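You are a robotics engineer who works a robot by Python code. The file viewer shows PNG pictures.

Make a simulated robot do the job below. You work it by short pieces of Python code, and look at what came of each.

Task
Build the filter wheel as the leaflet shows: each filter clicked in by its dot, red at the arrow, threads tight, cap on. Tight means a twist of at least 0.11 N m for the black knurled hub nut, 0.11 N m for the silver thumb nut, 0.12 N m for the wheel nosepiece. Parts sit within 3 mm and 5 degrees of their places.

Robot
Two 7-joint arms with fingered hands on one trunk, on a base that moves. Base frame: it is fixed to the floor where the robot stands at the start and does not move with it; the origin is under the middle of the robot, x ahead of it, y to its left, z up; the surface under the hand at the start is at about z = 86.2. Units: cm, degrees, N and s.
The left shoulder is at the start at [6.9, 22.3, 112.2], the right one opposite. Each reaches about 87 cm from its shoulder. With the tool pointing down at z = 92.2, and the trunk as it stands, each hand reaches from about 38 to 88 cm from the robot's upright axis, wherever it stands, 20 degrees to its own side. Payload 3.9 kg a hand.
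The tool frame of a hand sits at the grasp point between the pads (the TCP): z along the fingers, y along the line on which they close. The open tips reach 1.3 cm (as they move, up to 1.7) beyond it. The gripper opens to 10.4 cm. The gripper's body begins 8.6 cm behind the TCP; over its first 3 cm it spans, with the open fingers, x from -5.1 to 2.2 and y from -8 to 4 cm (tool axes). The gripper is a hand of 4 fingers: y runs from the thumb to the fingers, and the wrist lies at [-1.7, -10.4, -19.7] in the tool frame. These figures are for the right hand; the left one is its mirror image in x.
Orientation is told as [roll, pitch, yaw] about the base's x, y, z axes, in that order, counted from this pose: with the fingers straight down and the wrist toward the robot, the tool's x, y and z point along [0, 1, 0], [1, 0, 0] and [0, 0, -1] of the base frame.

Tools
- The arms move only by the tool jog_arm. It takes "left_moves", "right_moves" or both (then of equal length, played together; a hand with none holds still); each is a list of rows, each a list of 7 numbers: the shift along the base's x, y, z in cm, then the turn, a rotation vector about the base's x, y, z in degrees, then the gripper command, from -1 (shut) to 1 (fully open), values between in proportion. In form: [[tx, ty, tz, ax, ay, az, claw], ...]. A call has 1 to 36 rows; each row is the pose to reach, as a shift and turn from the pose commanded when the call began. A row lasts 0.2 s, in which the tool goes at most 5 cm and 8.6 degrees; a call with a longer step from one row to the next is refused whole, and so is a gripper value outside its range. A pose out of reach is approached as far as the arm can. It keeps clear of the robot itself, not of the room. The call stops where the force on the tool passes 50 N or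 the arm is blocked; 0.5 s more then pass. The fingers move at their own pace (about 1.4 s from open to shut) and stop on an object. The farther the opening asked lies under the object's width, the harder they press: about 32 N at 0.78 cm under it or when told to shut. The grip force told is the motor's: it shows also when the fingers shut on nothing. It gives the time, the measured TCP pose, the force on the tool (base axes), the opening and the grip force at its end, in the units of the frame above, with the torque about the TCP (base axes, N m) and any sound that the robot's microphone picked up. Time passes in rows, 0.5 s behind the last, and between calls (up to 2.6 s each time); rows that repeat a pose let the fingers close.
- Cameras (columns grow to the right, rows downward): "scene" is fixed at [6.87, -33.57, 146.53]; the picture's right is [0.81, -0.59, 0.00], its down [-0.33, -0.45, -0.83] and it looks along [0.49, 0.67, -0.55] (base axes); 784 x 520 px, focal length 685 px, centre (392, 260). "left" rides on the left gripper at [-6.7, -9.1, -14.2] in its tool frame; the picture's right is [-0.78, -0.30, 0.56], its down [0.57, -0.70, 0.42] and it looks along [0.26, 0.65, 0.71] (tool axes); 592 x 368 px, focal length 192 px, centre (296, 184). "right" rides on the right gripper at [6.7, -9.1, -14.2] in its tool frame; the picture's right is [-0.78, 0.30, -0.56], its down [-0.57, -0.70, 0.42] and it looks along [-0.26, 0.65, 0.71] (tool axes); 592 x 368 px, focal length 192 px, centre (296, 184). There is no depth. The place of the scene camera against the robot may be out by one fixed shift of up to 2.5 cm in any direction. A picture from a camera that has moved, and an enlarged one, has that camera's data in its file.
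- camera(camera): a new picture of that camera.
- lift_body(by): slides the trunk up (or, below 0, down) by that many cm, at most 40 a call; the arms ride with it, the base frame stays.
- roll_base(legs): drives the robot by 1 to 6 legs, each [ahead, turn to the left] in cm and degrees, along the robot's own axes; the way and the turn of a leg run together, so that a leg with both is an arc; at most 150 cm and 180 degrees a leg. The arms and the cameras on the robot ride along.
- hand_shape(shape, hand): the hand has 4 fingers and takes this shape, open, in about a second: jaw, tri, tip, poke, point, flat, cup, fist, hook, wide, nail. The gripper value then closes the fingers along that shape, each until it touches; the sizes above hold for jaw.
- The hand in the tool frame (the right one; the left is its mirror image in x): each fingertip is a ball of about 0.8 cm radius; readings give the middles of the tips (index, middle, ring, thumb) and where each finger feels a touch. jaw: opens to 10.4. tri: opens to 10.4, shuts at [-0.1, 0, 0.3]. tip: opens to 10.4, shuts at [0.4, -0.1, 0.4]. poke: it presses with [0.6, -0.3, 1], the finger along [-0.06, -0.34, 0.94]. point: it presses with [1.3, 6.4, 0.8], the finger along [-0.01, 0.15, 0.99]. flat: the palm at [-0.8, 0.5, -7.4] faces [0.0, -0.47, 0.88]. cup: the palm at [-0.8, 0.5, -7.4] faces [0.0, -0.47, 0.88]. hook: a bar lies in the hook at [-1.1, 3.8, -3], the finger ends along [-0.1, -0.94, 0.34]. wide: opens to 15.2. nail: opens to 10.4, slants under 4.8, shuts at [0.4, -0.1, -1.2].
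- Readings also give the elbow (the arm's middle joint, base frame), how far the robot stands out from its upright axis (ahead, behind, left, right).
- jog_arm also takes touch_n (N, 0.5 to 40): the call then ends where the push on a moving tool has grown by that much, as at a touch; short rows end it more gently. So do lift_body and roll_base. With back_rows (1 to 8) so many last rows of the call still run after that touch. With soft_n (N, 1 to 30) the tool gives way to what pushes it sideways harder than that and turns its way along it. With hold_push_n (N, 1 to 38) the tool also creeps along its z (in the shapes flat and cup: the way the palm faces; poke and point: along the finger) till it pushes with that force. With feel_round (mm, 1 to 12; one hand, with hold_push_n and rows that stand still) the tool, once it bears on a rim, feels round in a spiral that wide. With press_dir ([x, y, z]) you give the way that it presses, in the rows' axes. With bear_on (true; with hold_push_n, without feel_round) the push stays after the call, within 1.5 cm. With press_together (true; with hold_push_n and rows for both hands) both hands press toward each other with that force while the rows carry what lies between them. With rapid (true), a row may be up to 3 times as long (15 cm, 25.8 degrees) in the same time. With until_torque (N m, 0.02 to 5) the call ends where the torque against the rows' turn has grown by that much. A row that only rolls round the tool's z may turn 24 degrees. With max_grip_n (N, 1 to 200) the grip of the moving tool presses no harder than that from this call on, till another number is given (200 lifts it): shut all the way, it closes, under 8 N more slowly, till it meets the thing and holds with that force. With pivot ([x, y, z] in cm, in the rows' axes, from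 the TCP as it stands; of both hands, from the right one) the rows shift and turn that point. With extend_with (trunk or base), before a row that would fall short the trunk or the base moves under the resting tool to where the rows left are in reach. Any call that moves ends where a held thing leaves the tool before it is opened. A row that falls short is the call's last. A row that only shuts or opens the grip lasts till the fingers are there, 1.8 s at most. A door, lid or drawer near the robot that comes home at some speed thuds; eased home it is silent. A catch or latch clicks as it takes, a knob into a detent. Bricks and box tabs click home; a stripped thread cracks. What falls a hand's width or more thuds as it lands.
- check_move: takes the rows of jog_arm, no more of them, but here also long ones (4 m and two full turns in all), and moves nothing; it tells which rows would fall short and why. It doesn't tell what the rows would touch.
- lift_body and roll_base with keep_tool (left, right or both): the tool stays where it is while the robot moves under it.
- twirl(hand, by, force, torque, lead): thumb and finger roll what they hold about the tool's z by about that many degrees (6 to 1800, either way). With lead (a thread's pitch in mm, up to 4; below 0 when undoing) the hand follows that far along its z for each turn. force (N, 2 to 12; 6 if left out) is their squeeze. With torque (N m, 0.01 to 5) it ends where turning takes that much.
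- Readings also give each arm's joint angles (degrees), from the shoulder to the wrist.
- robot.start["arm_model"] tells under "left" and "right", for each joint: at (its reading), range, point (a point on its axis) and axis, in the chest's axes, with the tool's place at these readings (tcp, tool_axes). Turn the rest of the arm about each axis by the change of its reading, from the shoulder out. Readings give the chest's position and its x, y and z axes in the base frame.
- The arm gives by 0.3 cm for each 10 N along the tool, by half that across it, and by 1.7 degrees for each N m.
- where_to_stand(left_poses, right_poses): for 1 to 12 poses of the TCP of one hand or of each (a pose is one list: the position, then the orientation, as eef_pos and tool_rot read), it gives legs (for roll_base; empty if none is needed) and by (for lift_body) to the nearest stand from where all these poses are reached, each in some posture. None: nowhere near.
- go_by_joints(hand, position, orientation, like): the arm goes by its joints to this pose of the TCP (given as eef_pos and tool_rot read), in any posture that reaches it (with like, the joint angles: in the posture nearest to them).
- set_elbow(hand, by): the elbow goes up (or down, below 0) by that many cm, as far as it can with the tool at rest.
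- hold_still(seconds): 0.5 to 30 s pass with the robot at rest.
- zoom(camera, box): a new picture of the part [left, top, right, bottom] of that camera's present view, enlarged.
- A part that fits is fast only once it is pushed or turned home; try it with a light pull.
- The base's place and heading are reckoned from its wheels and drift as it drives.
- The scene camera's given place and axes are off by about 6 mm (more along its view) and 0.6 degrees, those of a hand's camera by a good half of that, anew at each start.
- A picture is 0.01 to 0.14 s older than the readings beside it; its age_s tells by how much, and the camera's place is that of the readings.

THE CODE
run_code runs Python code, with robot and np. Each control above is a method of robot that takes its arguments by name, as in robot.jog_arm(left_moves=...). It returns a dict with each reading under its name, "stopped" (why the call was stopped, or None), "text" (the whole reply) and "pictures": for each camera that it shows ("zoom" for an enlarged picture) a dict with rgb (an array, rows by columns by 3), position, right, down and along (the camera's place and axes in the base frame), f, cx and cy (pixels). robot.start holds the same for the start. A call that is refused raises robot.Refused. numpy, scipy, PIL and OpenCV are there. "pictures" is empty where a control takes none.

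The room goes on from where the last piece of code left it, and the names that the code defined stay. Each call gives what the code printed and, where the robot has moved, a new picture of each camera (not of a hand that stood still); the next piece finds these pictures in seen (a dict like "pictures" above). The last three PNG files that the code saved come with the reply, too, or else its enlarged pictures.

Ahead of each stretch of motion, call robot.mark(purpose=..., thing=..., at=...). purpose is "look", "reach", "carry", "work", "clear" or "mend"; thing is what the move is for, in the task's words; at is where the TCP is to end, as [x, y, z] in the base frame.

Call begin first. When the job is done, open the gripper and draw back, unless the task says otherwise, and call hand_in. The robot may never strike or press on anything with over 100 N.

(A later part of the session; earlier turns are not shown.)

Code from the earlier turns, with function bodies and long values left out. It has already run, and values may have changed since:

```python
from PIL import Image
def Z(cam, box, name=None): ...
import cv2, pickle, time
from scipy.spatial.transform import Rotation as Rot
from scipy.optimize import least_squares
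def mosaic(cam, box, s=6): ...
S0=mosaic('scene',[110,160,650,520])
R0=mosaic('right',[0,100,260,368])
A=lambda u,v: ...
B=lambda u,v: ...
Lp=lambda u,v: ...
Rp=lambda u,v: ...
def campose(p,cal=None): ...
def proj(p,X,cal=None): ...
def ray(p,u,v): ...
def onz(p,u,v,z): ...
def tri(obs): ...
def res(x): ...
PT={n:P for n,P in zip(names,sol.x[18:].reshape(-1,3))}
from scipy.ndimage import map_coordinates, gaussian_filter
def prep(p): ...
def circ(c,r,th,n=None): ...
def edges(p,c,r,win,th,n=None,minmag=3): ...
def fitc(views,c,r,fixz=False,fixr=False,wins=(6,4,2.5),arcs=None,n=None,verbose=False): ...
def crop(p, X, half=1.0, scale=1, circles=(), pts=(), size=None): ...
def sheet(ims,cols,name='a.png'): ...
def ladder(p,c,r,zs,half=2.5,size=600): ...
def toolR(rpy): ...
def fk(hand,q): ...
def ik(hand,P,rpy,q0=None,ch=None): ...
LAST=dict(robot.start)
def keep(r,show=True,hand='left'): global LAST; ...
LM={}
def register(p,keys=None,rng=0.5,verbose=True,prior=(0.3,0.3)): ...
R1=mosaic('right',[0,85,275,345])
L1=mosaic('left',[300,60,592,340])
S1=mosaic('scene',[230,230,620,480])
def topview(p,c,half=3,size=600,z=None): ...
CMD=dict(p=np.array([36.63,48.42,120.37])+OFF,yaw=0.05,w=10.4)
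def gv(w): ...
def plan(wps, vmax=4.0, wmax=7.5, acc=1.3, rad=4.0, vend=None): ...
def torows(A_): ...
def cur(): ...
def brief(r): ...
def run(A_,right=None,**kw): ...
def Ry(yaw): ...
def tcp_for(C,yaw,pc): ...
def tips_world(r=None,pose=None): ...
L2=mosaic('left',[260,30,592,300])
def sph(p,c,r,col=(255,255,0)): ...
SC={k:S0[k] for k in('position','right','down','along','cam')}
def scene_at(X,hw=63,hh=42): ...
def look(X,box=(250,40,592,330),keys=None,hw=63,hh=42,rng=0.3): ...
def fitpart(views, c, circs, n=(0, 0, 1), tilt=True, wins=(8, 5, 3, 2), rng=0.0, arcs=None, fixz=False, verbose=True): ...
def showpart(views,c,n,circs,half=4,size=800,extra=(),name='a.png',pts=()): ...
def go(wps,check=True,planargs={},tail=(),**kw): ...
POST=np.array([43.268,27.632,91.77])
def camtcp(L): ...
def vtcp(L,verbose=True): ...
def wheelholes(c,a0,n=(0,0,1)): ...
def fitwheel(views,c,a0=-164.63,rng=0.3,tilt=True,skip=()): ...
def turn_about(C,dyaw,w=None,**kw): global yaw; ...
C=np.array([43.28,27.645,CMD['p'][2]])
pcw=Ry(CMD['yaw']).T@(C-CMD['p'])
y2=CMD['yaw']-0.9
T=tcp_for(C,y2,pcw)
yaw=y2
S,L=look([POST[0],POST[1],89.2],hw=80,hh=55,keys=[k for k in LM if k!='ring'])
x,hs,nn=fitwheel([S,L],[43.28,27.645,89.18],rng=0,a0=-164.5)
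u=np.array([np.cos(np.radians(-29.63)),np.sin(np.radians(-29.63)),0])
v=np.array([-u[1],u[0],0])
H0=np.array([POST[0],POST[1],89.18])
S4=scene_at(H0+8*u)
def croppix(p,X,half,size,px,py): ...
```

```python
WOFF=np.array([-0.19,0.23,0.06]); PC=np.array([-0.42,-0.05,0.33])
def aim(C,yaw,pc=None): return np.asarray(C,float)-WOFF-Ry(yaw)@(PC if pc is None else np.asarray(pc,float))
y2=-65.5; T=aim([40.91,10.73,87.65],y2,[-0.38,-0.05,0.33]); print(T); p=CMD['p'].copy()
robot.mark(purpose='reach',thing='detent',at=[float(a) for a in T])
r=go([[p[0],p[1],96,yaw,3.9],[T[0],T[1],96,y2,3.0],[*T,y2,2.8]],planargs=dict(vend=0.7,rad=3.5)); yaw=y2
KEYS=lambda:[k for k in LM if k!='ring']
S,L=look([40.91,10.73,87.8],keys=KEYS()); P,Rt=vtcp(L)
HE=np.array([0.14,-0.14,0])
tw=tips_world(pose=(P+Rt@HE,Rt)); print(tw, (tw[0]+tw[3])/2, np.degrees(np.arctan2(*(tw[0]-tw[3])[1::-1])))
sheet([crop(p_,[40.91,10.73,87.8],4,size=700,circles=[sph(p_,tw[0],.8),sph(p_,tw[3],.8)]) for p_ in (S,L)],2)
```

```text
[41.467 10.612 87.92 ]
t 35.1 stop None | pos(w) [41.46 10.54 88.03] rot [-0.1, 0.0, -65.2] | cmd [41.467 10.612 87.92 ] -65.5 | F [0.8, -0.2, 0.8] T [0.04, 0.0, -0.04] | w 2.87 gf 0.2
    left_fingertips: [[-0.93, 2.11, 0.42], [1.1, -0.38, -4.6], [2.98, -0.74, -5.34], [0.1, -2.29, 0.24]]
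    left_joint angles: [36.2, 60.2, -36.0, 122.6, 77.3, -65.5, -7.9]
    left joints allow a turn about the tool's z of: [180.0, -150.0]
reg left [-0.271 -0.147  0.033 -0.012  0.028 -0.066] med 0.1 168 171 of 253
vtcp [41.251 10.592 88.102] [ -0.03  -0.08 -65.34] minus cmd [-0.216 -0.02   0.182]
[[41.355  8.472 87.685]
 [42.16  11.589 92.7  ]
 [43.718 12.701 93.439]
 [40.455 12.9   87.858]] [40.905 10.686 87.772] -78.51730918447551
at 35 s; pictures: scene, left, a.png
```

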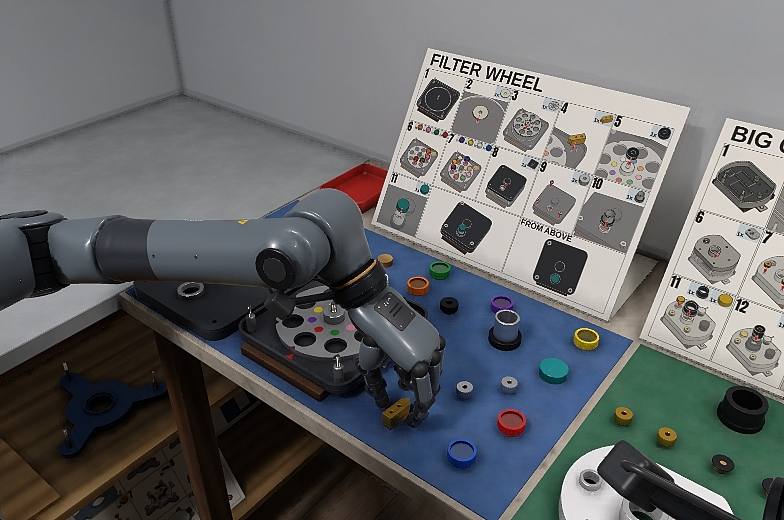

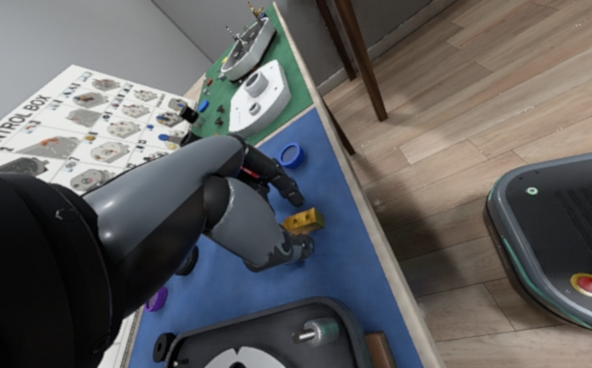

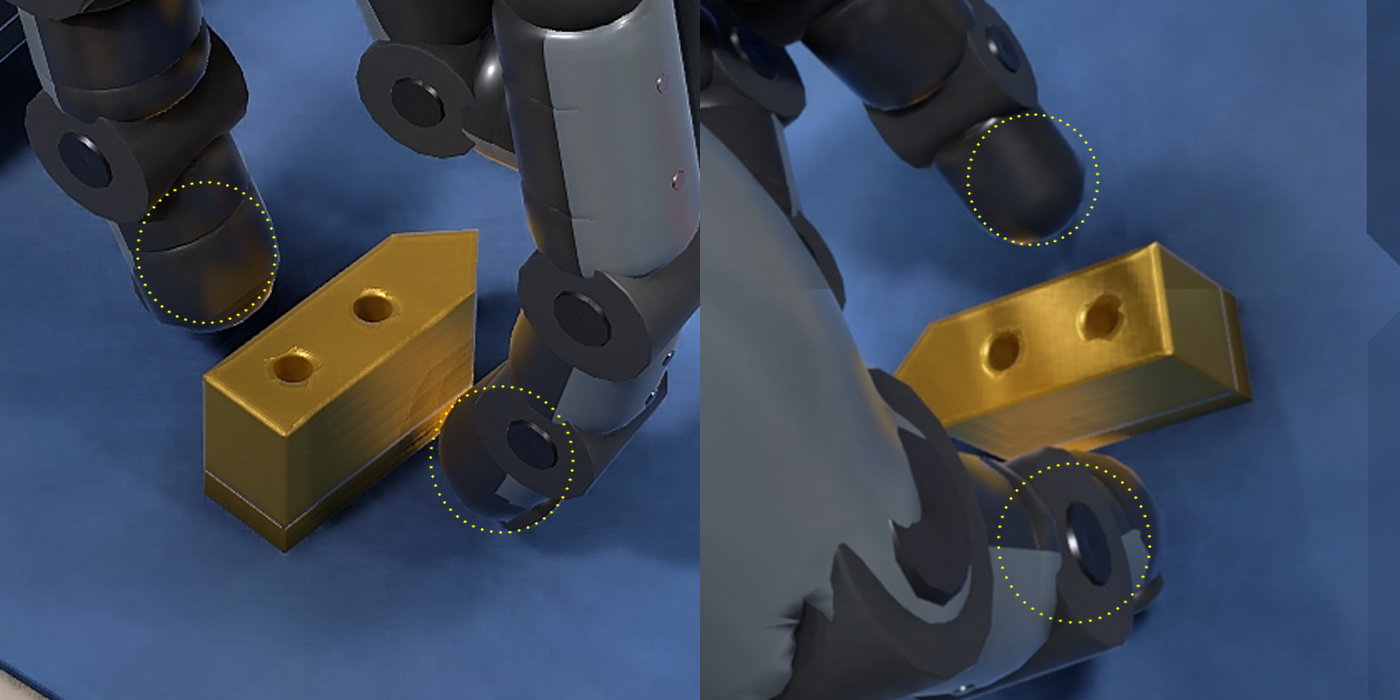

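```python
p=CMD['p']+[0,0.03,-0.05]
r=run([[*p,yaw,2.2],[*p,yaw,0.3]],max_grip_n=10)
def seg(a,b,n=None):
    a=np.array(a,float); b=np.array(b,float); n=n or max(4,int(np.linalg.norm(b-a)/0.06)); t=np.linspace(0.08,0.92,n)[:,None]
    return a+(b-a)*t, np.tile((b-a)/np.linalg.norm(b-a),(n,1))
TOP=[(1.737,0),(1.0,.645),(-2.08,.645),(-2.08,-.645),(1.0,-.645)]
def detmodel(camlocal):
    segs=[]; N=len(TOP); vis=[]
    for i in range(N):
        a=np.array(TOP[i]); b=np.array(TOP[(i+1)%N]); nrm=np.array([(b-a)[1],-(b-a)[0]]); vis.append(nrm@(camlocal[:2]-a)>0)
    for i in range(N):
        a=TOP[i]; b=TOP[(i+1)%N]; segs.append(seg([*a,0 if vis[i] else -0.01],[*b,0 if vis[i] else -0.01]))
        if vis[i] and i in(1,2,3): segs.append(seg([*a,-1.93],[*b,-1.93]))
        if vis[i] or vis[i-1]: segs.append(seg([*a,0],[*a,-1.55]))
    th=np.radians(np.arange(0,360,15.))
    for cx_ in (0,-1.31): segs.append((circ([cx_,0,-0.02],.215,th),np.stack([-np.sin(th),np.cos(th),0*th],1)))
    return np.concatenate([s[0] for s in segs]),np.concatenate([s[1] for s in segs])
def edgepts(p,X,Tn,win,minmag=4):
    g=prep(p); uv=proj(p,X); t=proj(p,X+1e-3*Tn)-uv; t/=np.linalg.norm(t,axis=1)[:,None]; nn=np.stack([t[:,1],-t[:,0]],1); s=np.arange(-win,win+.01,0.5)
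    P=uv[:,None,:]+s[None,:,None]*nn[:,None,:]-0.5; H,W=g[0].shape
    prof=np.stack([map_coordinates(ch,[P[...,1],P[...,0]],order=1,mode='nearest') for ch in g],-1)
    mag=np.linalg.norm(np.gradient(prof,axis=1),axis=2)*2
    k=np.argmax(mag*np.exp(-0.5*(s/(win*1.2))**2),1); ok=(k>0)&(k<len(s)-1)&(uv[:,0]>3)&(uv[:,0]<W-3)&(uv[:,1]>3)&(uv[:,1]<H-3)
    k=np.clip(k,1,len(s)-2); i=np.arange(len(X)); a,b,cc=mag[i,k-1],mag[i,k],mag[i,k+1]
    off=s[k]+0.5*np.clip(0.5*(a-cc)/(a-2*b+cc-1e-9),-1,1); ok&=b>minmag
    return ok,uv+off[:,None]*nn,nn
def poseR(x): return Rot.from_rotvec(np.radians([x[3],x[4],0])).as_matrix()@Rot.from_euler('z',x[5],degrees=True).as_matrix()
def fitmodel(views,x,model,wins=(8,6,4,3,2),rng=0.3,dangs=(-6,-4,-2,0,2,4,6),free=(0,1,2,3,4,5)):
    x=np.array(x,float); free=list(free); Ms=[model(poseR(x).T@(campose(p)[0]-x[:3])) for p in views]
    if rng>0:
        best=(-1,None); g_=np.arange(-rng,rng+.001,0.05); D=np.array([[a,b,d] for a in g_ for b in g_ for d in np.arange(-.2,.21,.05)])
        for da in dangs:
            Rm=poseR(x+[0,0,0,0,0,da]); sc=np.zeros(len(D))
            for p,(X,Tn) in zip(views,Ms):
                X=X[::3]@Rm.T+x[:3]; Tn=Tn[::3]@Rm.T; g=prep(p); t=proj(p,X+1e-3*Tn)-proj(p,X); t/=np.linalg.norm(t,axis=1)[:,None]; m=np.stack([t[:,1],-t[:,0]],1)
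                uv=proj(p,X[None]+D[:,None])-0.5; P1=uv+2.5*m; P2=uv-2.5*m
                sc+=np.minimum(np.sqrt(sum((map_coordinates(ch,[P1[...,1],P1[...,0]],order=1,mode='nearest')-map_coordinates(ch,[P2[...,1],P2[...,0]],order=1,mode='nearest'))**2 for ch in g)),35).sum(1)
            if sc.max()>best[0]: best=(sc.max(),np.r_[D[np.argmax(sc)],0,0,da])
        x=x+best[1]
    for w in wins:
        Rm=poseR(x); E=[edgepts(p,X@Rm.T+x[:3],Tn@Rm.T,w) for p,(X,Tn) in zip(views,Ms)]
        def f(y):
            z=x.copy(); z[free]=y; Rm=poseR(z)
            return np.concatenate([np.sum((proj(p,M[0][e[0]]@Rm.T+z[:3])-e[1][e[0]])*e[2][e[0]],1) for p,M,e in zip(views,Ms,E)])
        s=least_squares(f,x[free],loss='cauchy',f_scale=0.7); x[free]=s.x
    rr=f(s.x); print('model',x[:3],'rot',x[3:].round(2),'med',np.median(abs(rr)).round(2),(abs(rr)<1).sum(),len(rr),'| in tool(cmd)',Ry(CMD['yaw']).T@(x[:3]-CMD['p']-WOFF),'dyaw',round(x[5]-CMD['yaw'],2))
    return x,[M[0]@poseR(x).T+x[:3] for M in Ms]
def dots(p,X,half,size,Ps,extra=()):
    im=crop(p,X,half,size=size,circles=extra); pos,Rm=campose(p); uv=proj(p,X); h=half*p['f']/((np.asarray(X)-pos)@Rm[:,2]); k=size/(2*h)
    for a in (proj(p,Ps)-(uv-h))*k-0.5: cv2.circle(im,(int(a[0]*16),int(a[1]*16)),12,(255,0,255),-1,cv2.LINE_AA,4)
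    return im
x,Ps=fitmodel([S1,R1,L1],[41.276,10.789,88.2,0,0,9.2],detmodel,rng=0)
Ls=mosaic('left',[250,170,370,290]); 
WLM=lambda a0=-165.61,c=(43.244,27.64,89.181):[(h,1.431) for h in wheelholes(c,a0)]
LM['wheel']=WLM()
S,L=look([40.91,10.73,87.8],box=(140,100,380,368),keys=KEYS()); vtcp(L)
x,Ps=fitmodel([S,L],[41.276,10.789,88.2,0,0,9.2],detmodel)
sheet([dots(p_,x[:3],3.5,700,q) for p_,q in zip((S,L),Ps)],2)
```

```text
t 37.2 stop None | pos(w) [41.37 10.57 88.02] rot [-0.1, 0.0, -65.2] | cmd [41.467 10.642 87.87 ] -65.5 | F [0.3, -0.5, 0.9] T [-0.02, -0.02, -0.02] | w 0.89 gf 9.7
    left_fingertips: [[-0.85, 0.95, 0.4], [1.12, -0.41, -5.17], [3.03, -0.66, -5.98], [0.08, -1.23, 0.19]]
    left_touch: [[-0.55, 0.64, 0.43], -, -, [-0.09, -0.73, 0.23]]
    left_joint angles: [36.0, 60.3, -36.0, 122.7, 77.3, -65.4, -7.9]
    left joints allow a turn about the tool's z of: [180.0, -150.0]
model [41.28  10.787 88.196] rot [ 0.97 -0.01  8.87] med 0.69 632 987 | in tool(cmd) [-0.032  0.079 -0.266] dyaw 74.37
reg left [-0.254 -0.265 -0.129 -0.099  0.077 -0.066] med 0.17 349 381 of 951
vtcp [41.252 10.594 87.888] [ -0.02  -0.18 -65.33] minus cmd [-0.215 -0.048  0.018]
model [41.354 10.712 88.259] rot [ 1.16 -0.35  2.79] med 0.56 408 545 | in tool(cmd) [ 0.004  0.177 -0.329] dyaw 68.29
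at 37 s; pictures: scene, left, a.png
```

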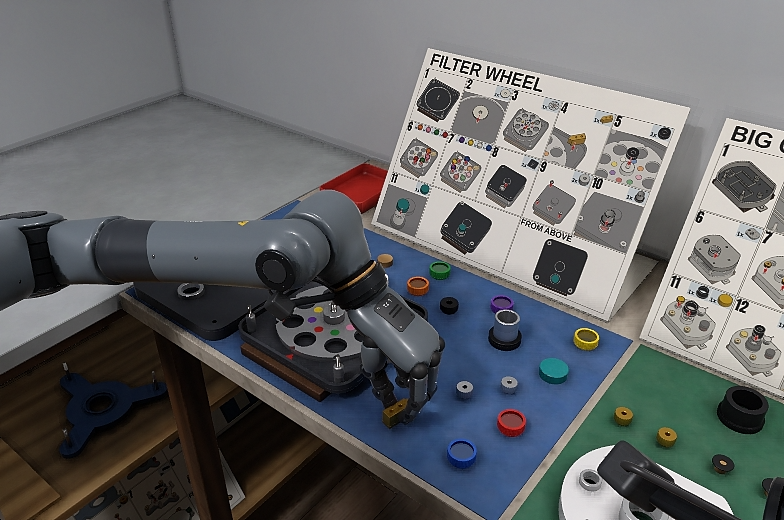

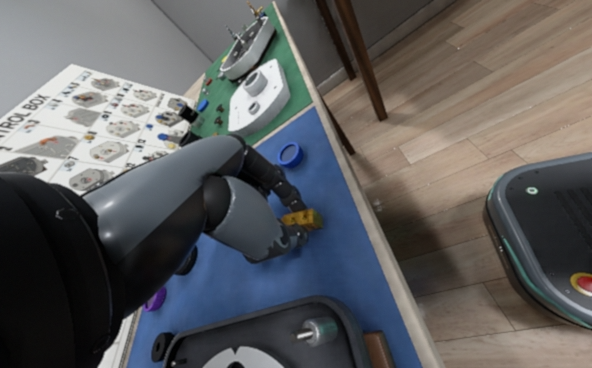

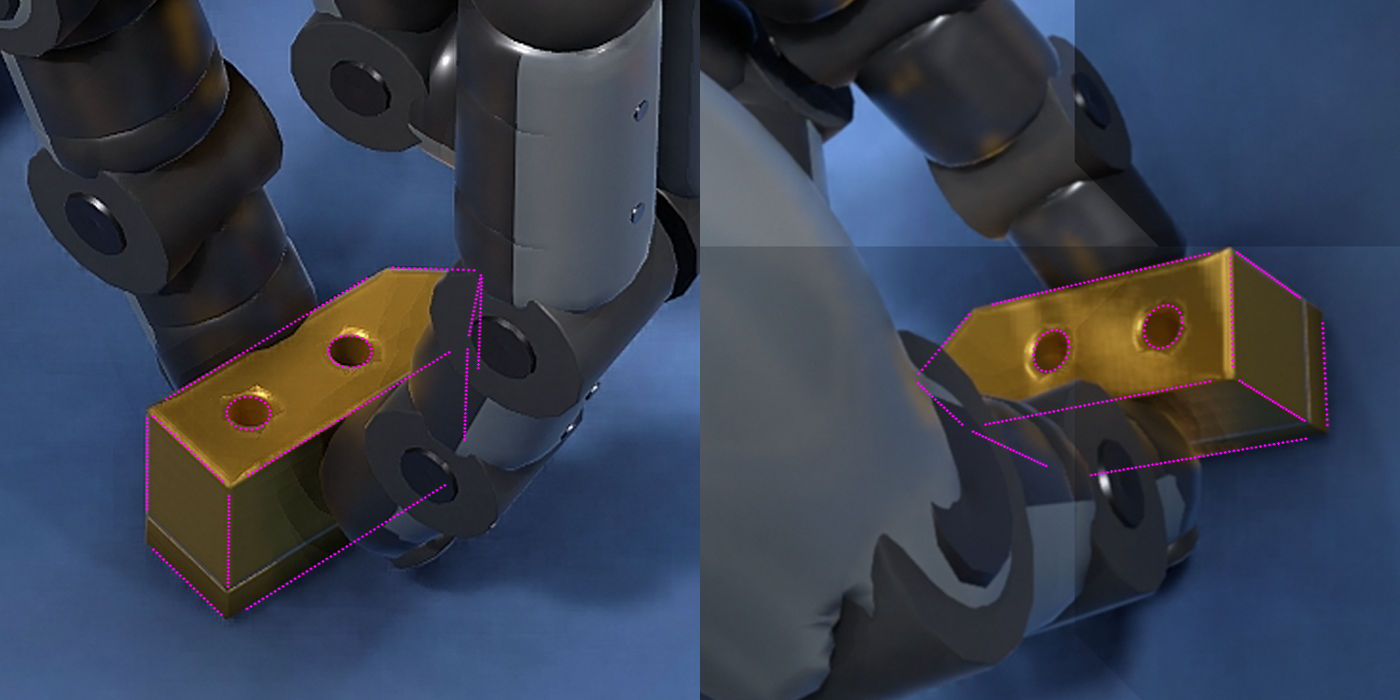

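```python
PIN1=np.array([51.089,23.171,89.46]); PIN2=np.array([52.225,22.53,89.46])
pcd=np.array([0.004,0.177,-0.30]); y2=151.0-68.3
T=aim([PIN1[0],PIN1[1],91.85],y2,pcd); p=CMD['p'].copy(); print(T)
robot.mark(purpose='carry',thing='detent',at=[float(T[0]),float(T[1]),89.9])
r=go([[p[0],p[1],92.5,yaw,.3],[45,14,96,-25,.3],[T[0],T[1],95,y2-8,.3],[*T,y2,.3]],planargs=dict(vend=0.7,rad=3,wmax=8.0)); yaw=y2
S,L=look([PIN1[0],PIN1[1],90.5],box=(200,60,520,368),keys=KEYS()); vtcp(L)
x,Ps=fitmodel([S,L],[PIN1[0],PIN1[1],91.85,0,0,151],detmodel,rng=0.5)
ex=[(PIN1,.2,(0,255,255)),(PIN2,.2,(0,255,255))]
sheet([dots(p_,x[:3]-[0,0,1.2],4,800,q,ex) for p_,q in zip((S,L),Ps)],2)
for h,pin in ((0,PIN1),(-1.31,PIN2)): print('hole bottom - pin',x[:3]+poseR(x)@[h,0,-1.93]-pin)
```

```text
[51.26  22.765 91.49 ]
!! CMD uncertain
t 39.0 stop stopped in row 7 (left hand): the held thing left the tool; the commanded pose is now the measured one | pos(w) [43.52 12.43 94.67] rot [-0.3, 0.0, -41.9] | cmd [51.26  22.765 91.49 ] 82.7 | F [0.8, 0.8, 0.5] T [-0.02, -0.02, 0.02] | w 0.68 gf 10.2
    left_fingertips: [[-0.76, 0.41, 0.17], [1.09, -0.3, -4.8], [3.0, -0.73, -5.6], [0.02, -0.72, 0.1]]
    left_joint angles: [39.8, 63.6, -32.5, 126.8, 68.1, -70.7, 20.3]
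    left joints allow a turn about the tool's z of: [190.0, -140.0]
    stopped in row 7 (left hand): the held thing left the tool; the commanded pose is now the measured one
reg left [-0.22  -0.179 -0.072 -0.093 -0.072 -0.159] med 0.18 964 1029 of 1388
vtcp [43.468 12.424 94.65 ] [ -0.28  -0.15 -41.93] minus cmd [ -7.793 -10.341   3.16 ]
model [51.285 23.293 91.886] rot [  6.59  -5.1  143.24] med 0.67 113 168 | in tool(cmd) [-0.175  0.323 -0.336] dyaw 60.54
hole bottom - pin [0.367 0.343 0.516]
hole bottom - pin [0.28 0.2  0.52]
at 39 s; pictures: scene, left, a.png
```

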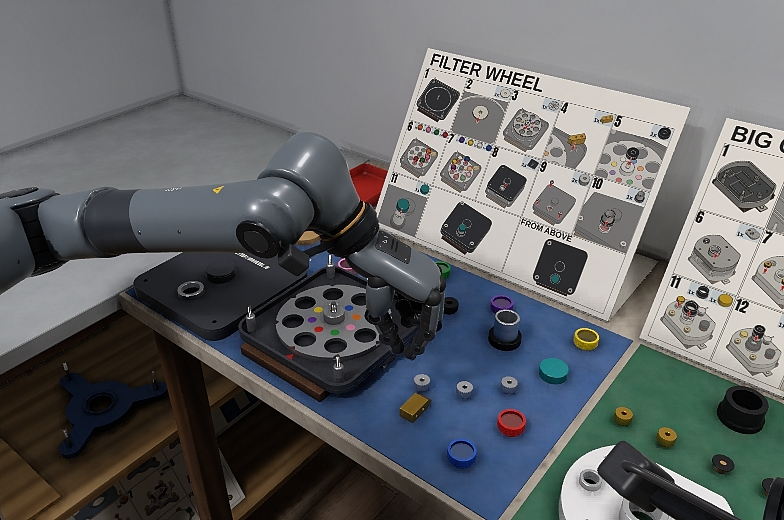

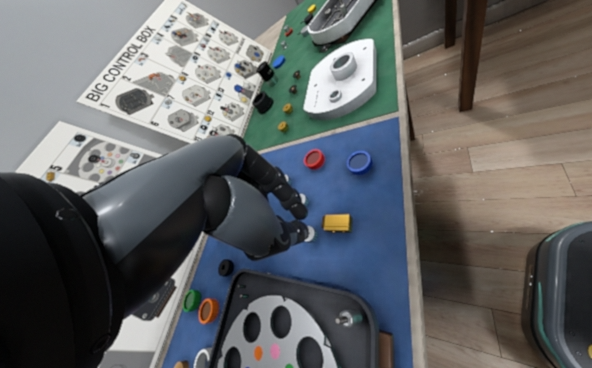

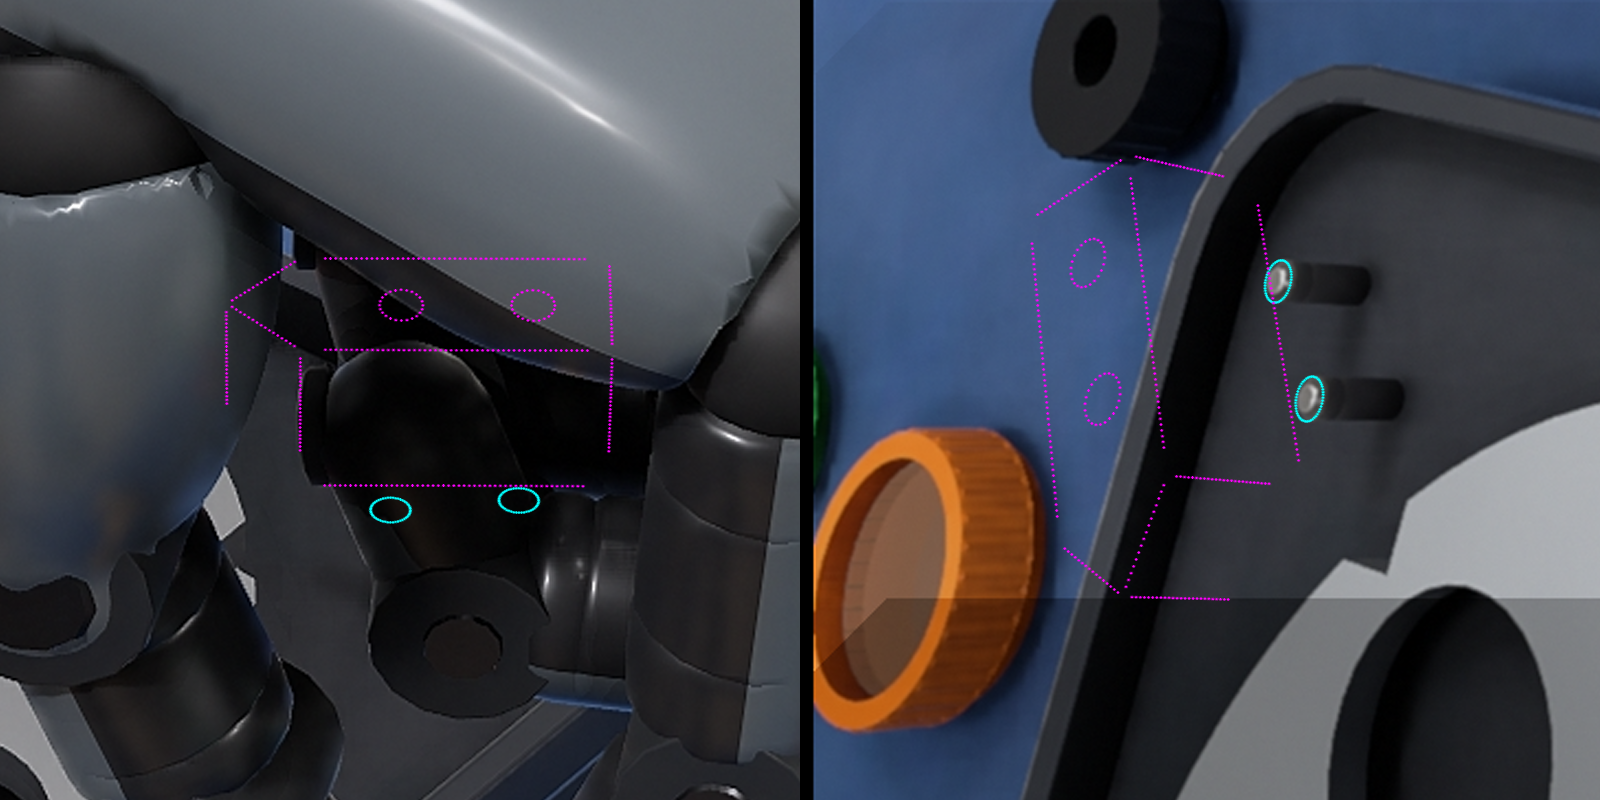

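```python
CMD['p']=np.array([43.468,12.424,94.65])+Ry(-41.9)@HE-WOFF; CMD['yaw']=-42.1; yaw=-42.1; print(CMD)
S=scene_at([42.5,10,87]); C0=onz(SC,415,405,87.5); print(C0)
sheet([crop(S,C0,4,size=800),crop(L,C0,4,size=800),topview(S,[C0[0],C0[1],87.56],4,800),topview(L,[C0[0],C0[1],87.56],4,800)],2)
for n in ('n1','n2','n3','red','blue'):
    x_,q=fitc([L],PT[n],LM[n][0][1],fixz=True,wins=(4,3,2)); print(n,x_[:3]-PT[n],q)
```

```text
{'p': array([43.647, 12.392, 94.59 ]), 'yaw': -42.1, 'w': 0.3}
[43.244 10.365 87.5  ]
n1 [0. 0. 0.] (0.08, 72, 74)
n2 [0.004 0.005 0.   ] (0.13, 54, 61)
n3 [0.004 0.003 0.   ] (0.34, 56, 71)
red [-0.001  0.005  0.   ] (0.07, 120, 120)
blue [-0.001 -0.001  0.   ] (0.07, 120, 120)
at 39 s; pictures: a.png
```

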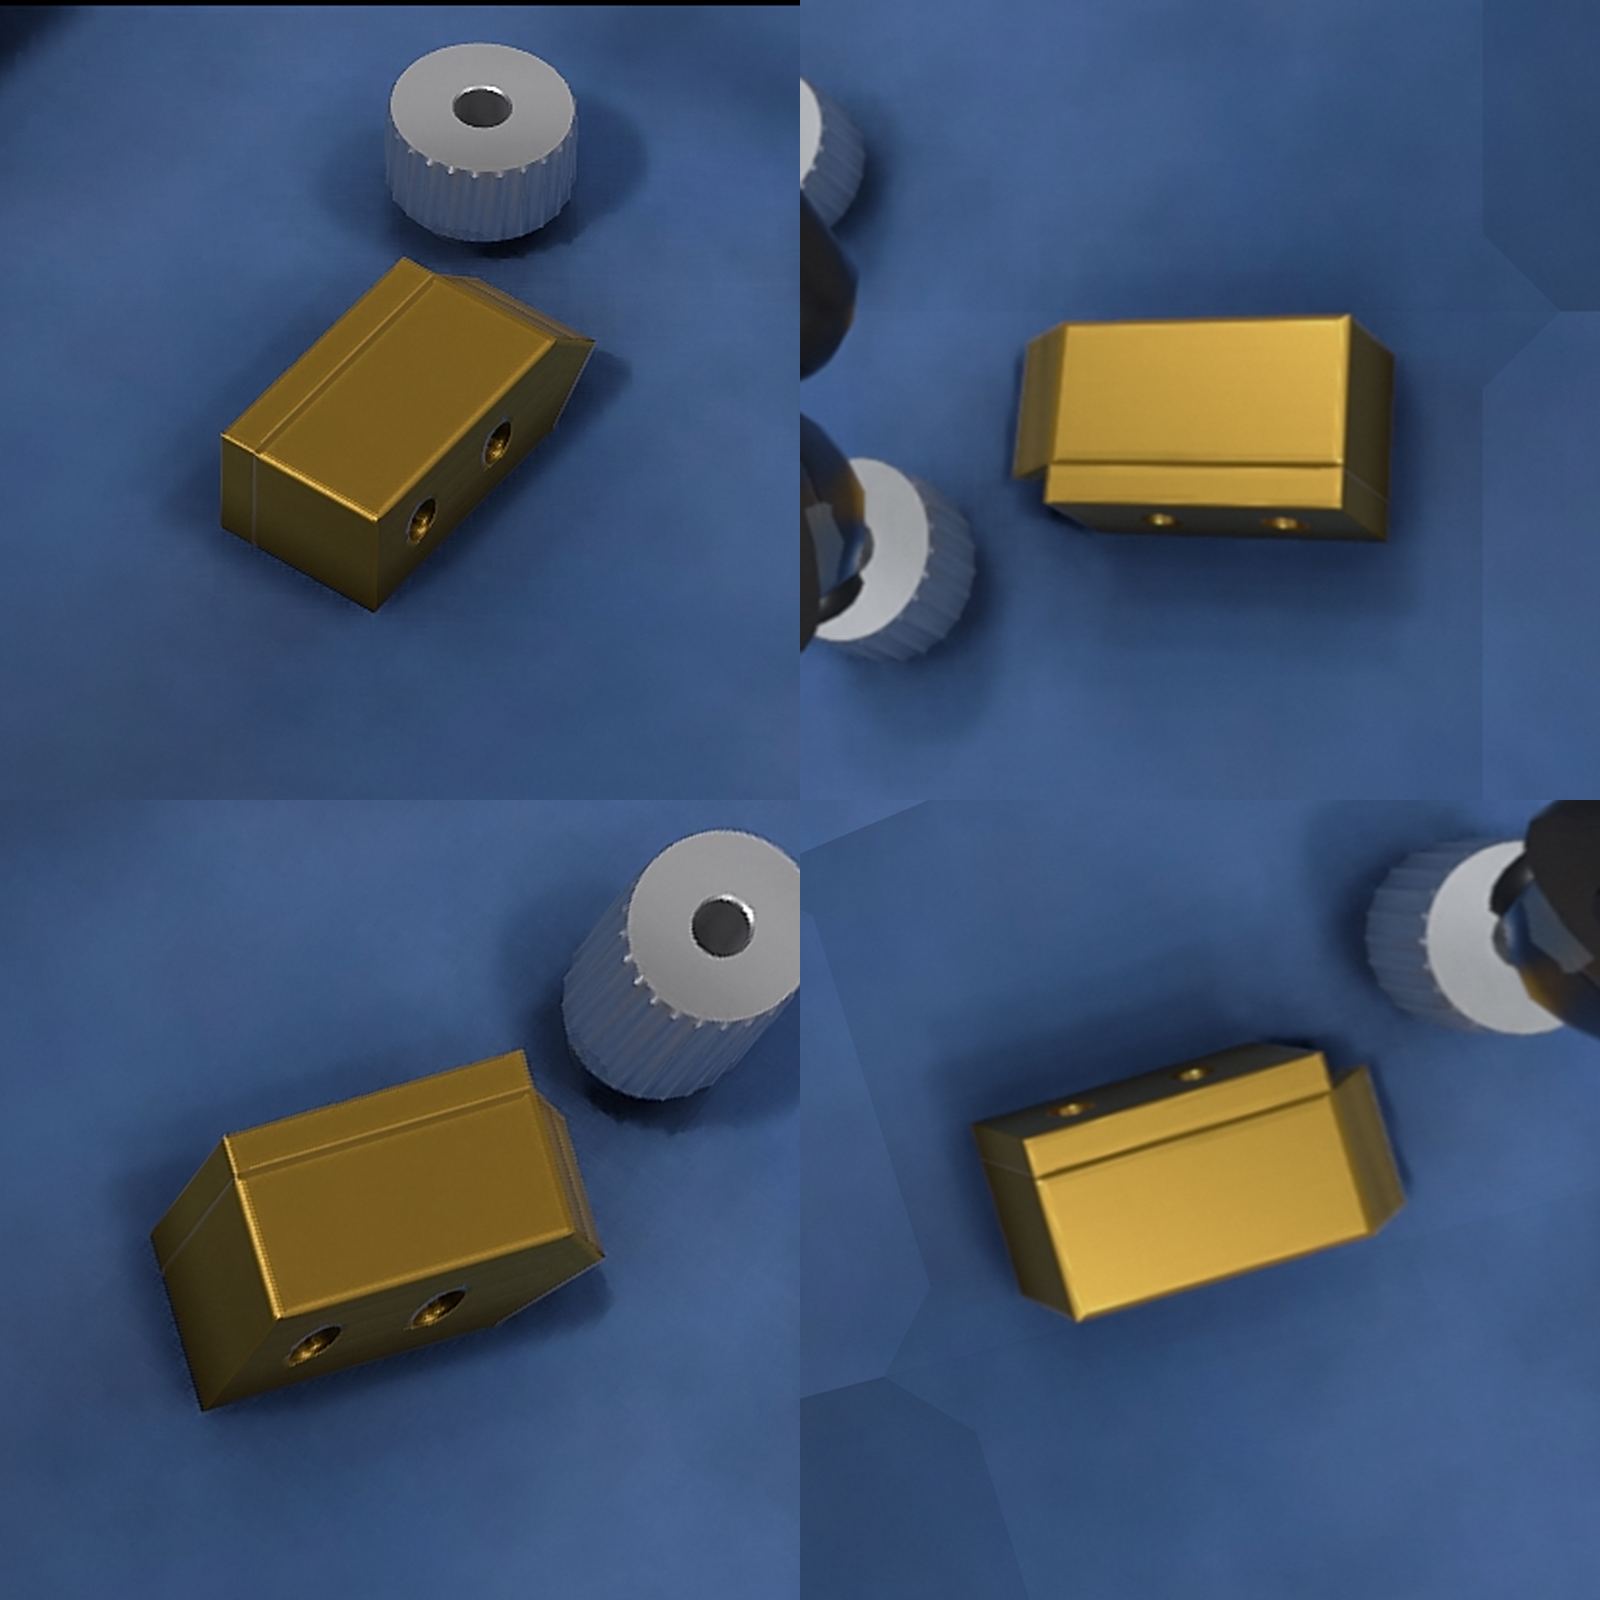

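```python
robot.mark(purpose='mend',thing='detent',at=[43.3,10.6,87.7])
r=keep(robot.hand_shape(shape='tri',hand='left'),False); CMD['w']=10.4; brief(r)
ax=np.array([np.cos(np.radians(16.1)),np.sin(np.radians(16.1)),0]); sd=np.array([-ax[1],ax[0],0])
O=np.array([41.50,11.02,86.27])+1.72*ax     # pivot edge, at the block's centre of mass
print(O)
# housing outline
for px in ((775,905),(1370,1298),(1907,940)):
    print(onz(S0,px[0],px[1]+100*(px[0]<1800),89.1))
Image.fromarray(topview(S0,[43.27,22,89.05],12,960)).save('a.png')
```

```text
t 39.9 stop None | pos(w) [43.53 12.44 94.64] rot [-0.4, 0.0, -42.0] | cmd [43.647 12.392 94.59 ] -42.1 | F [-0.4, 0.5, 0.3] T [-0.02, 0.01, 0.03] | w 9.48 gf 0.1
    left_fingertips: [[-1.17, 5.65, 0.31], [1.13, 5.56, 0.44], [3.0, -0.72, -5.4], [-0.14, -5.7, 0.25]]
    left_joint angles: [39.8, 63.6, -32.5, 126.7, 68.1, -70.7, 20.2]
[43.153 11.497 86.27 ]
[32.382 33.436 89.1  ]
[36.313 15.869 89.1  ]
[53.464 20.727 89.1  ]
at 40 s; pictures: scene, left, a.png
```

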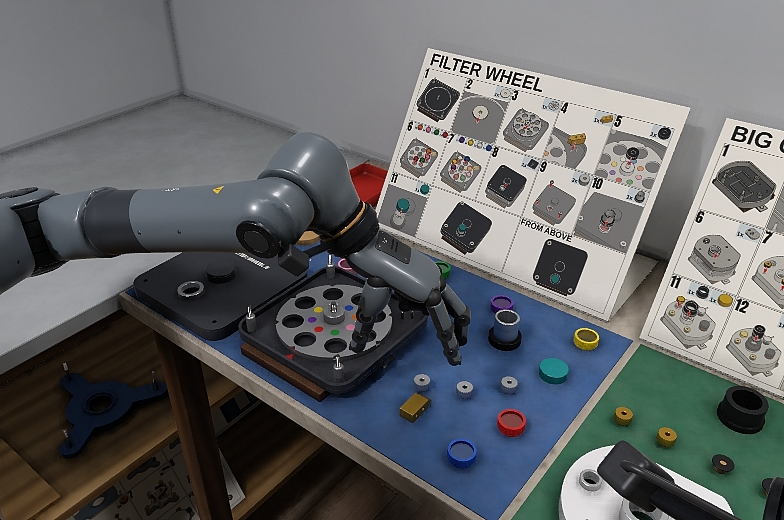

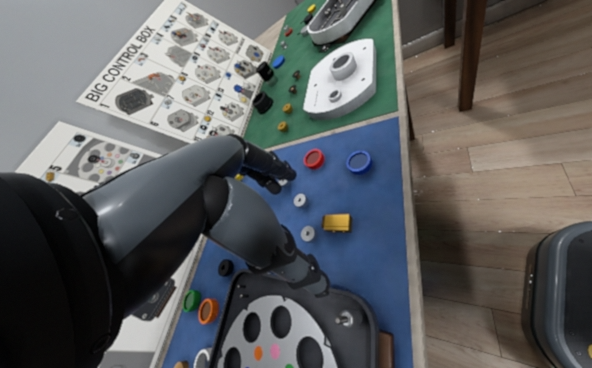

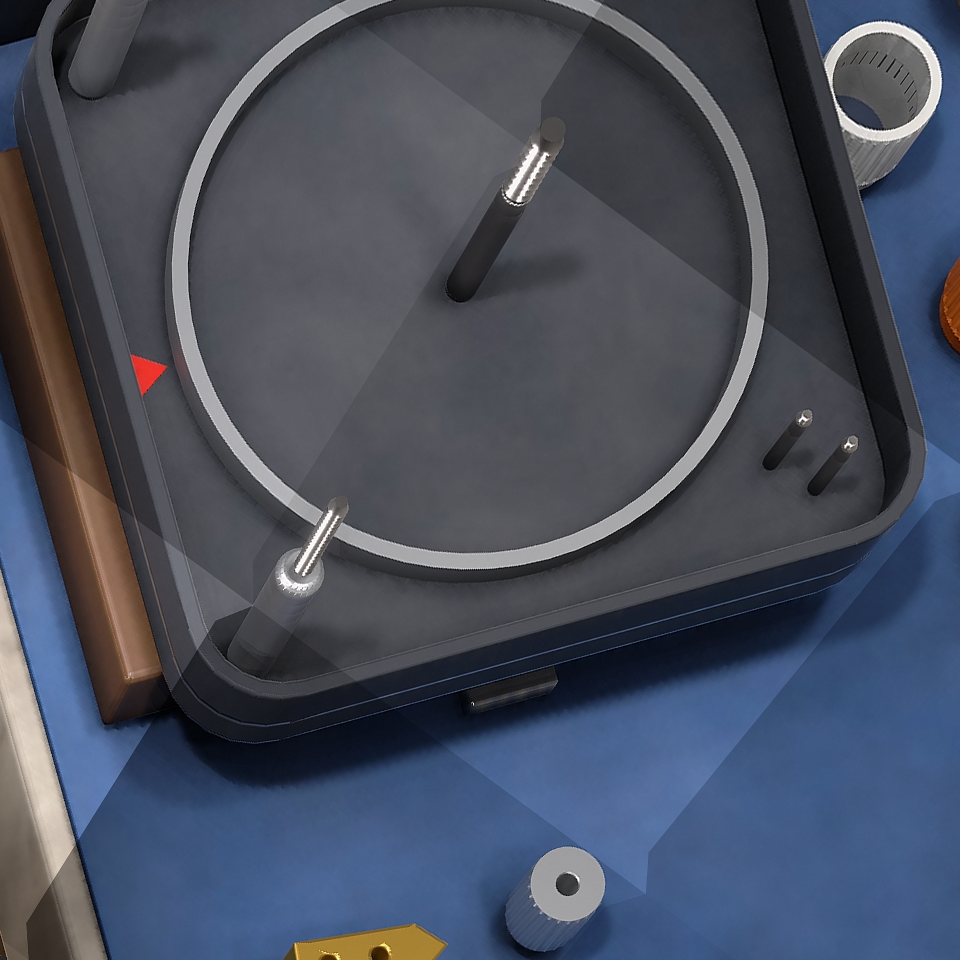

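```python
y2=-73.9; T=aim(O-0.8*sd+[0,0,1.03],y2,[0.0,0,0.37]); print(T)
r=go([[T[0],T[1],93.3,y2,3.0]],tail=[[T[0],T[1],92.4,y2,3.0],[T[0],T[1],91.2,y2,3.0],[T[0],T[1],90,y2,3.0],[T[0],T[1],88.9,y2,3.0],[T[0],T[1],88.1,y2,3.0],[T[0],T[1],87.7,y2,3.0],[*T,y2,3.0]],planargs=dict(wmax=7,vend=3)); yaw=y2
S,L=look(O,box=(200,100,420,368),keys=KEYS()); P,Rt=vtcp(L)
tw=tips_world(pose=(P+Rt@HE,Rt)); print('tips (along,s,z)',np.c_[(tw-O)@ax,(tw-O)@sd,(tw-O)[:,2]])
sheet([crop(p_,O+[0,-1,1],4.5,size=800,circles=[sph(p_,tw[i],.75) for i in (0,1,3)]) for p_ in (S,L)],2)
```

```text
[43.564 10.498 87.61 ]
t 44.9 stop None | pos(w) [43.49 10.69 87.74] rot [-0.2, -0.2, -74.1] | cmd [43.564 10.498 87.61 ] -73.9 | F [0.3, -0.4, 0.3] T [-0.03, -0.02, -0.02] | w 2.96 gf 0.0
    left_fingertips: [[-0.9, 2.3, 0.36], [1.17, 2.29, 0.33], [3.0, -0.72, -5.4], [0.0, -2.44, 0.29]]
    left_joint angles: [39.7, 56.2, -35.9, 114.3, 84.6, -69.1, -21.6]
    left joints allow a turn about the tool's z of: [170.0, -110.0]
reg left [-0.479 -0.182  0.036  0.221  0.156  0.552] med 0.18 194 223 of 518
vtcp [43.073 10.68  87.758] [ -0.42  -0.07 -73.59] minus cmd [-0.491  0.182  0.148]
tips (along,s,z) [[-1.054 -2.927  1.136]
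 [ 1.017 -2.906  1.151]
 [ 2.872  0.121  6.863]
 [-0.179  1.818  1.194]]
at 45 s; pictures: scene, left, a.png
```

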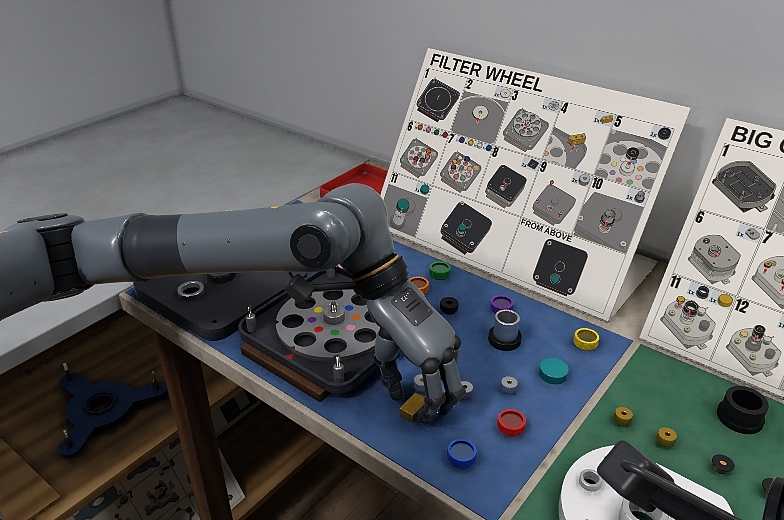

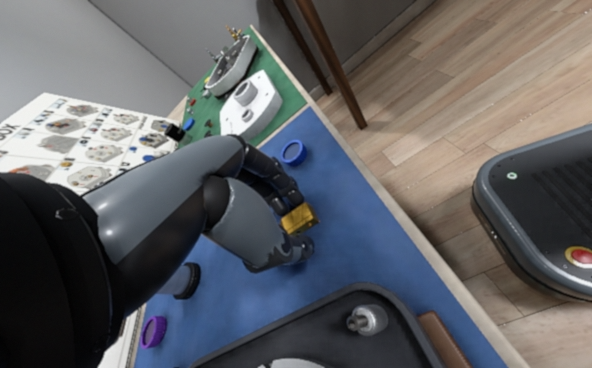

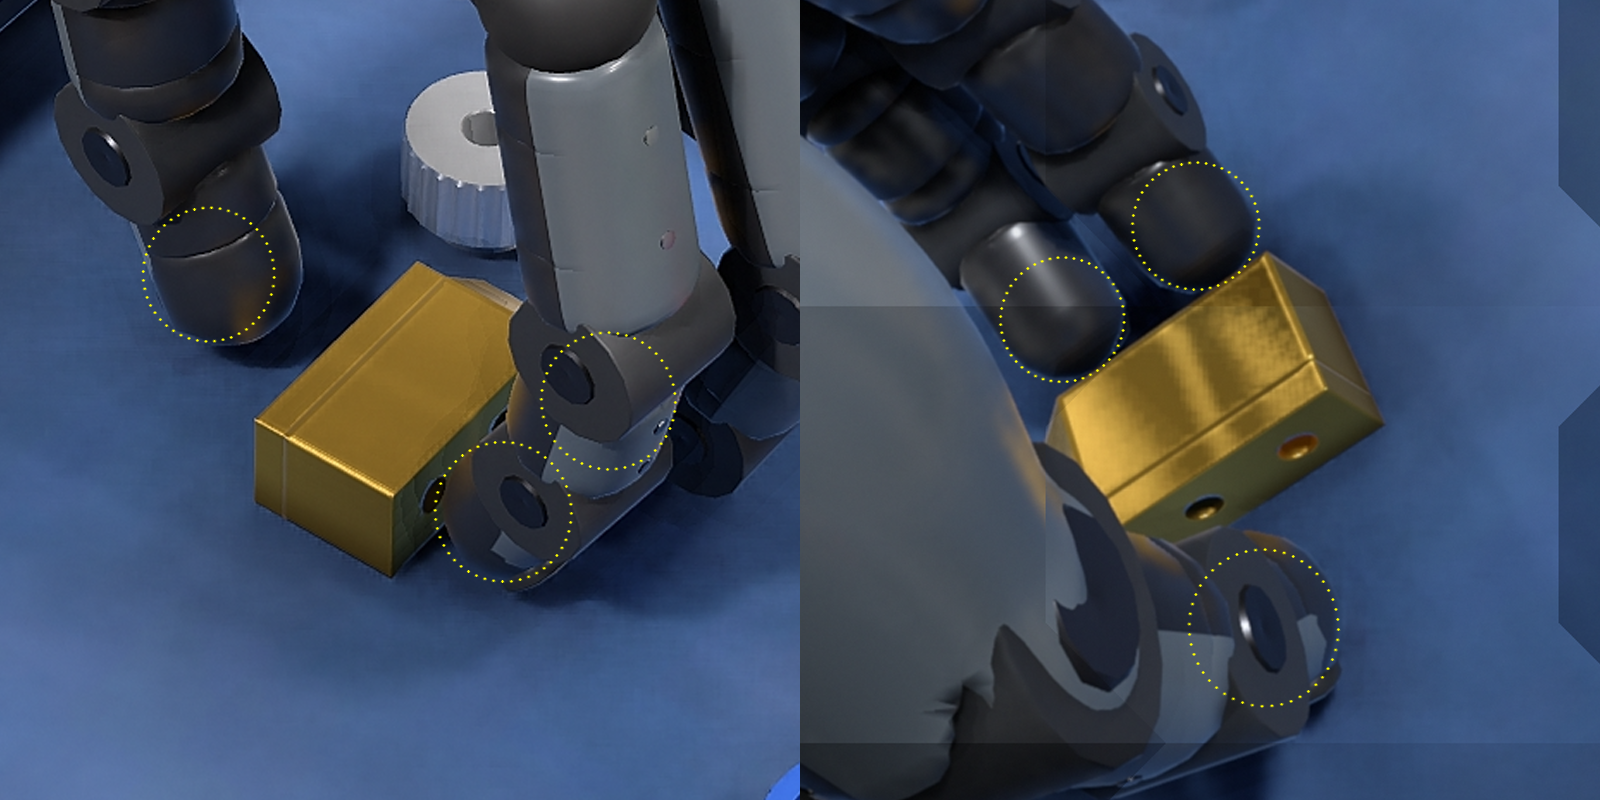

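```python
p0=CMD['p'].copy()
arc=[(-2.72,1.0),(-2.42,1.06),(-2.15,1.28),(-1.9,1.53),(-1.65,1.76),(-1.42,1.94),(-1.18,2.11),(-0.92,2.25),(-0.66,2.37),(-0.42,2.47),(-0.2,2.56)]
r=run([[*(p0+(s_+3.05)*sd+[0,0,z_-1.1]),yaw,3.0] for s_,z_ in arc],touch_n=8)
S=scene_at(O); L=mosaic('left',[250,170,370,290]); L['dv']=np.r_[-0.25,-0.2,-0.08,0,0,-0.1]
sheet([crop(p_,O+[0,0.5,1],4.5,size=700) for p_ in (S,L)],2)
```

```text
t 47.5 stop None | pos(w) [42.59 13.34 89.19] rot [-0.2, -0.3, -74.2] | cmd [42.774 13.237 89.07 ] -73.9 | F [1.0, -0.9, 2.3] T [-0.07, -0.05, 0.02] | w 3.02 gf 0.1
    left_fingertips: [[-0.9, 2.3, 0.36], [1.17, 2.29, 0.33], [3.0, -0.72, -5.4], [0.0, -2.44, 0.29]]
    left_touch: [-, [1.09, 2.06, 1.13], -, -]
    left_joint angles: [37.3, 60.5, -31.7, 116.4, 88.9, -70.2, -23.7]
    left joints allow a turn about the tool's z of: [170.0, -170.0]
at 48 s; pictures: scene, left, a.png
```

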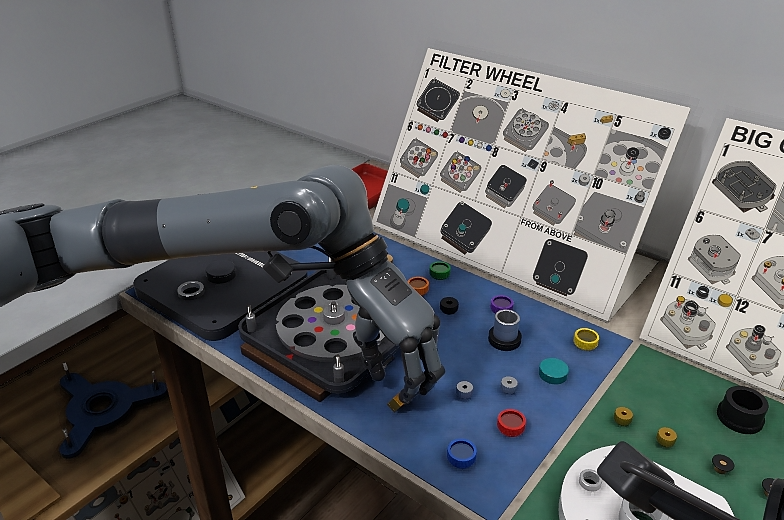

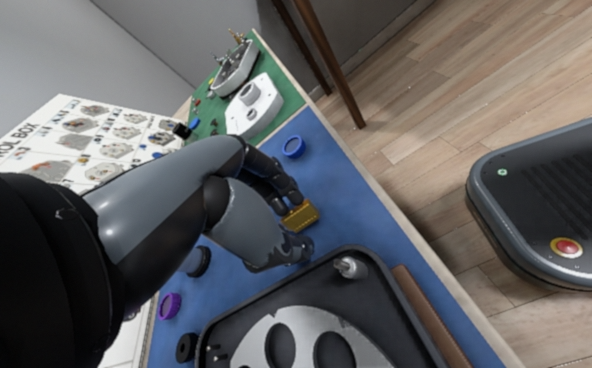

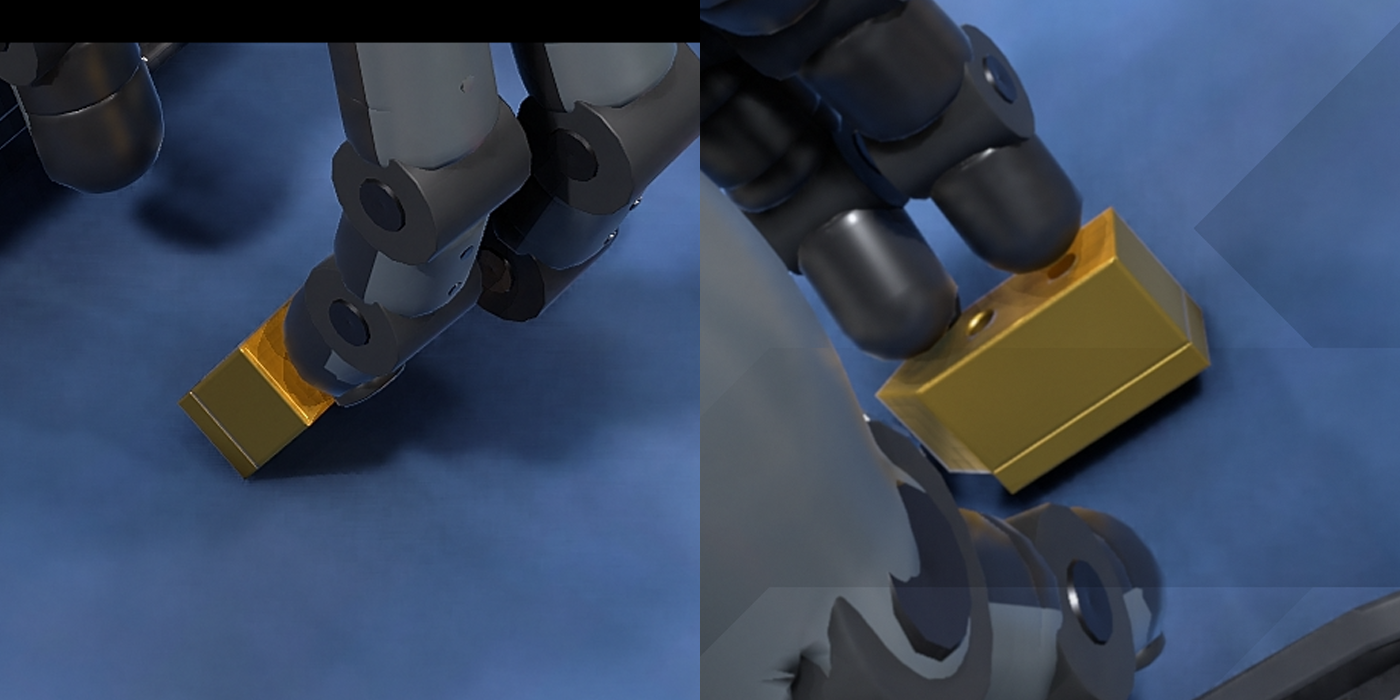

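```python
cp=lambda p_,px,py:(p_,*croppix(p_,O+[0,0.5,1],4.5,700,px,py))
c1=tri([cp(S,242,348),cp(L,1116-700,258)]); c2=tri([cp(S,309,424),cp(L,1113-700,208)]); c3=tri([cp(S,179,403),cp(L,1210-700,366)])
for c_ in (c1,c2,c3): print((c_-O)@ax,(c_-O)@sd,(c_-O)[2])
d=c1-c3; print('theta',np.degrees(np.arctan2(d[2],-d@sd)), np.linalg.norm(d))
q=onz(S,*cp(S,246,479)[1:],86.27)-O; print('pivot',q@ax,q@sd)
```

```text
-1.663453663036394 0.8228780024699768 2.2825841867913113
-1.6911462253566814 -0.26677884191058654 1.6568318334122836
-1.670437359605219 1.814441702256541 0.7086004804210404
theta 57.79027192229119 1.8602881633422494
pivot -1.6981236430231197 0.7498437961634082
at 48 s; pictures: none, as the robot has not moved
```

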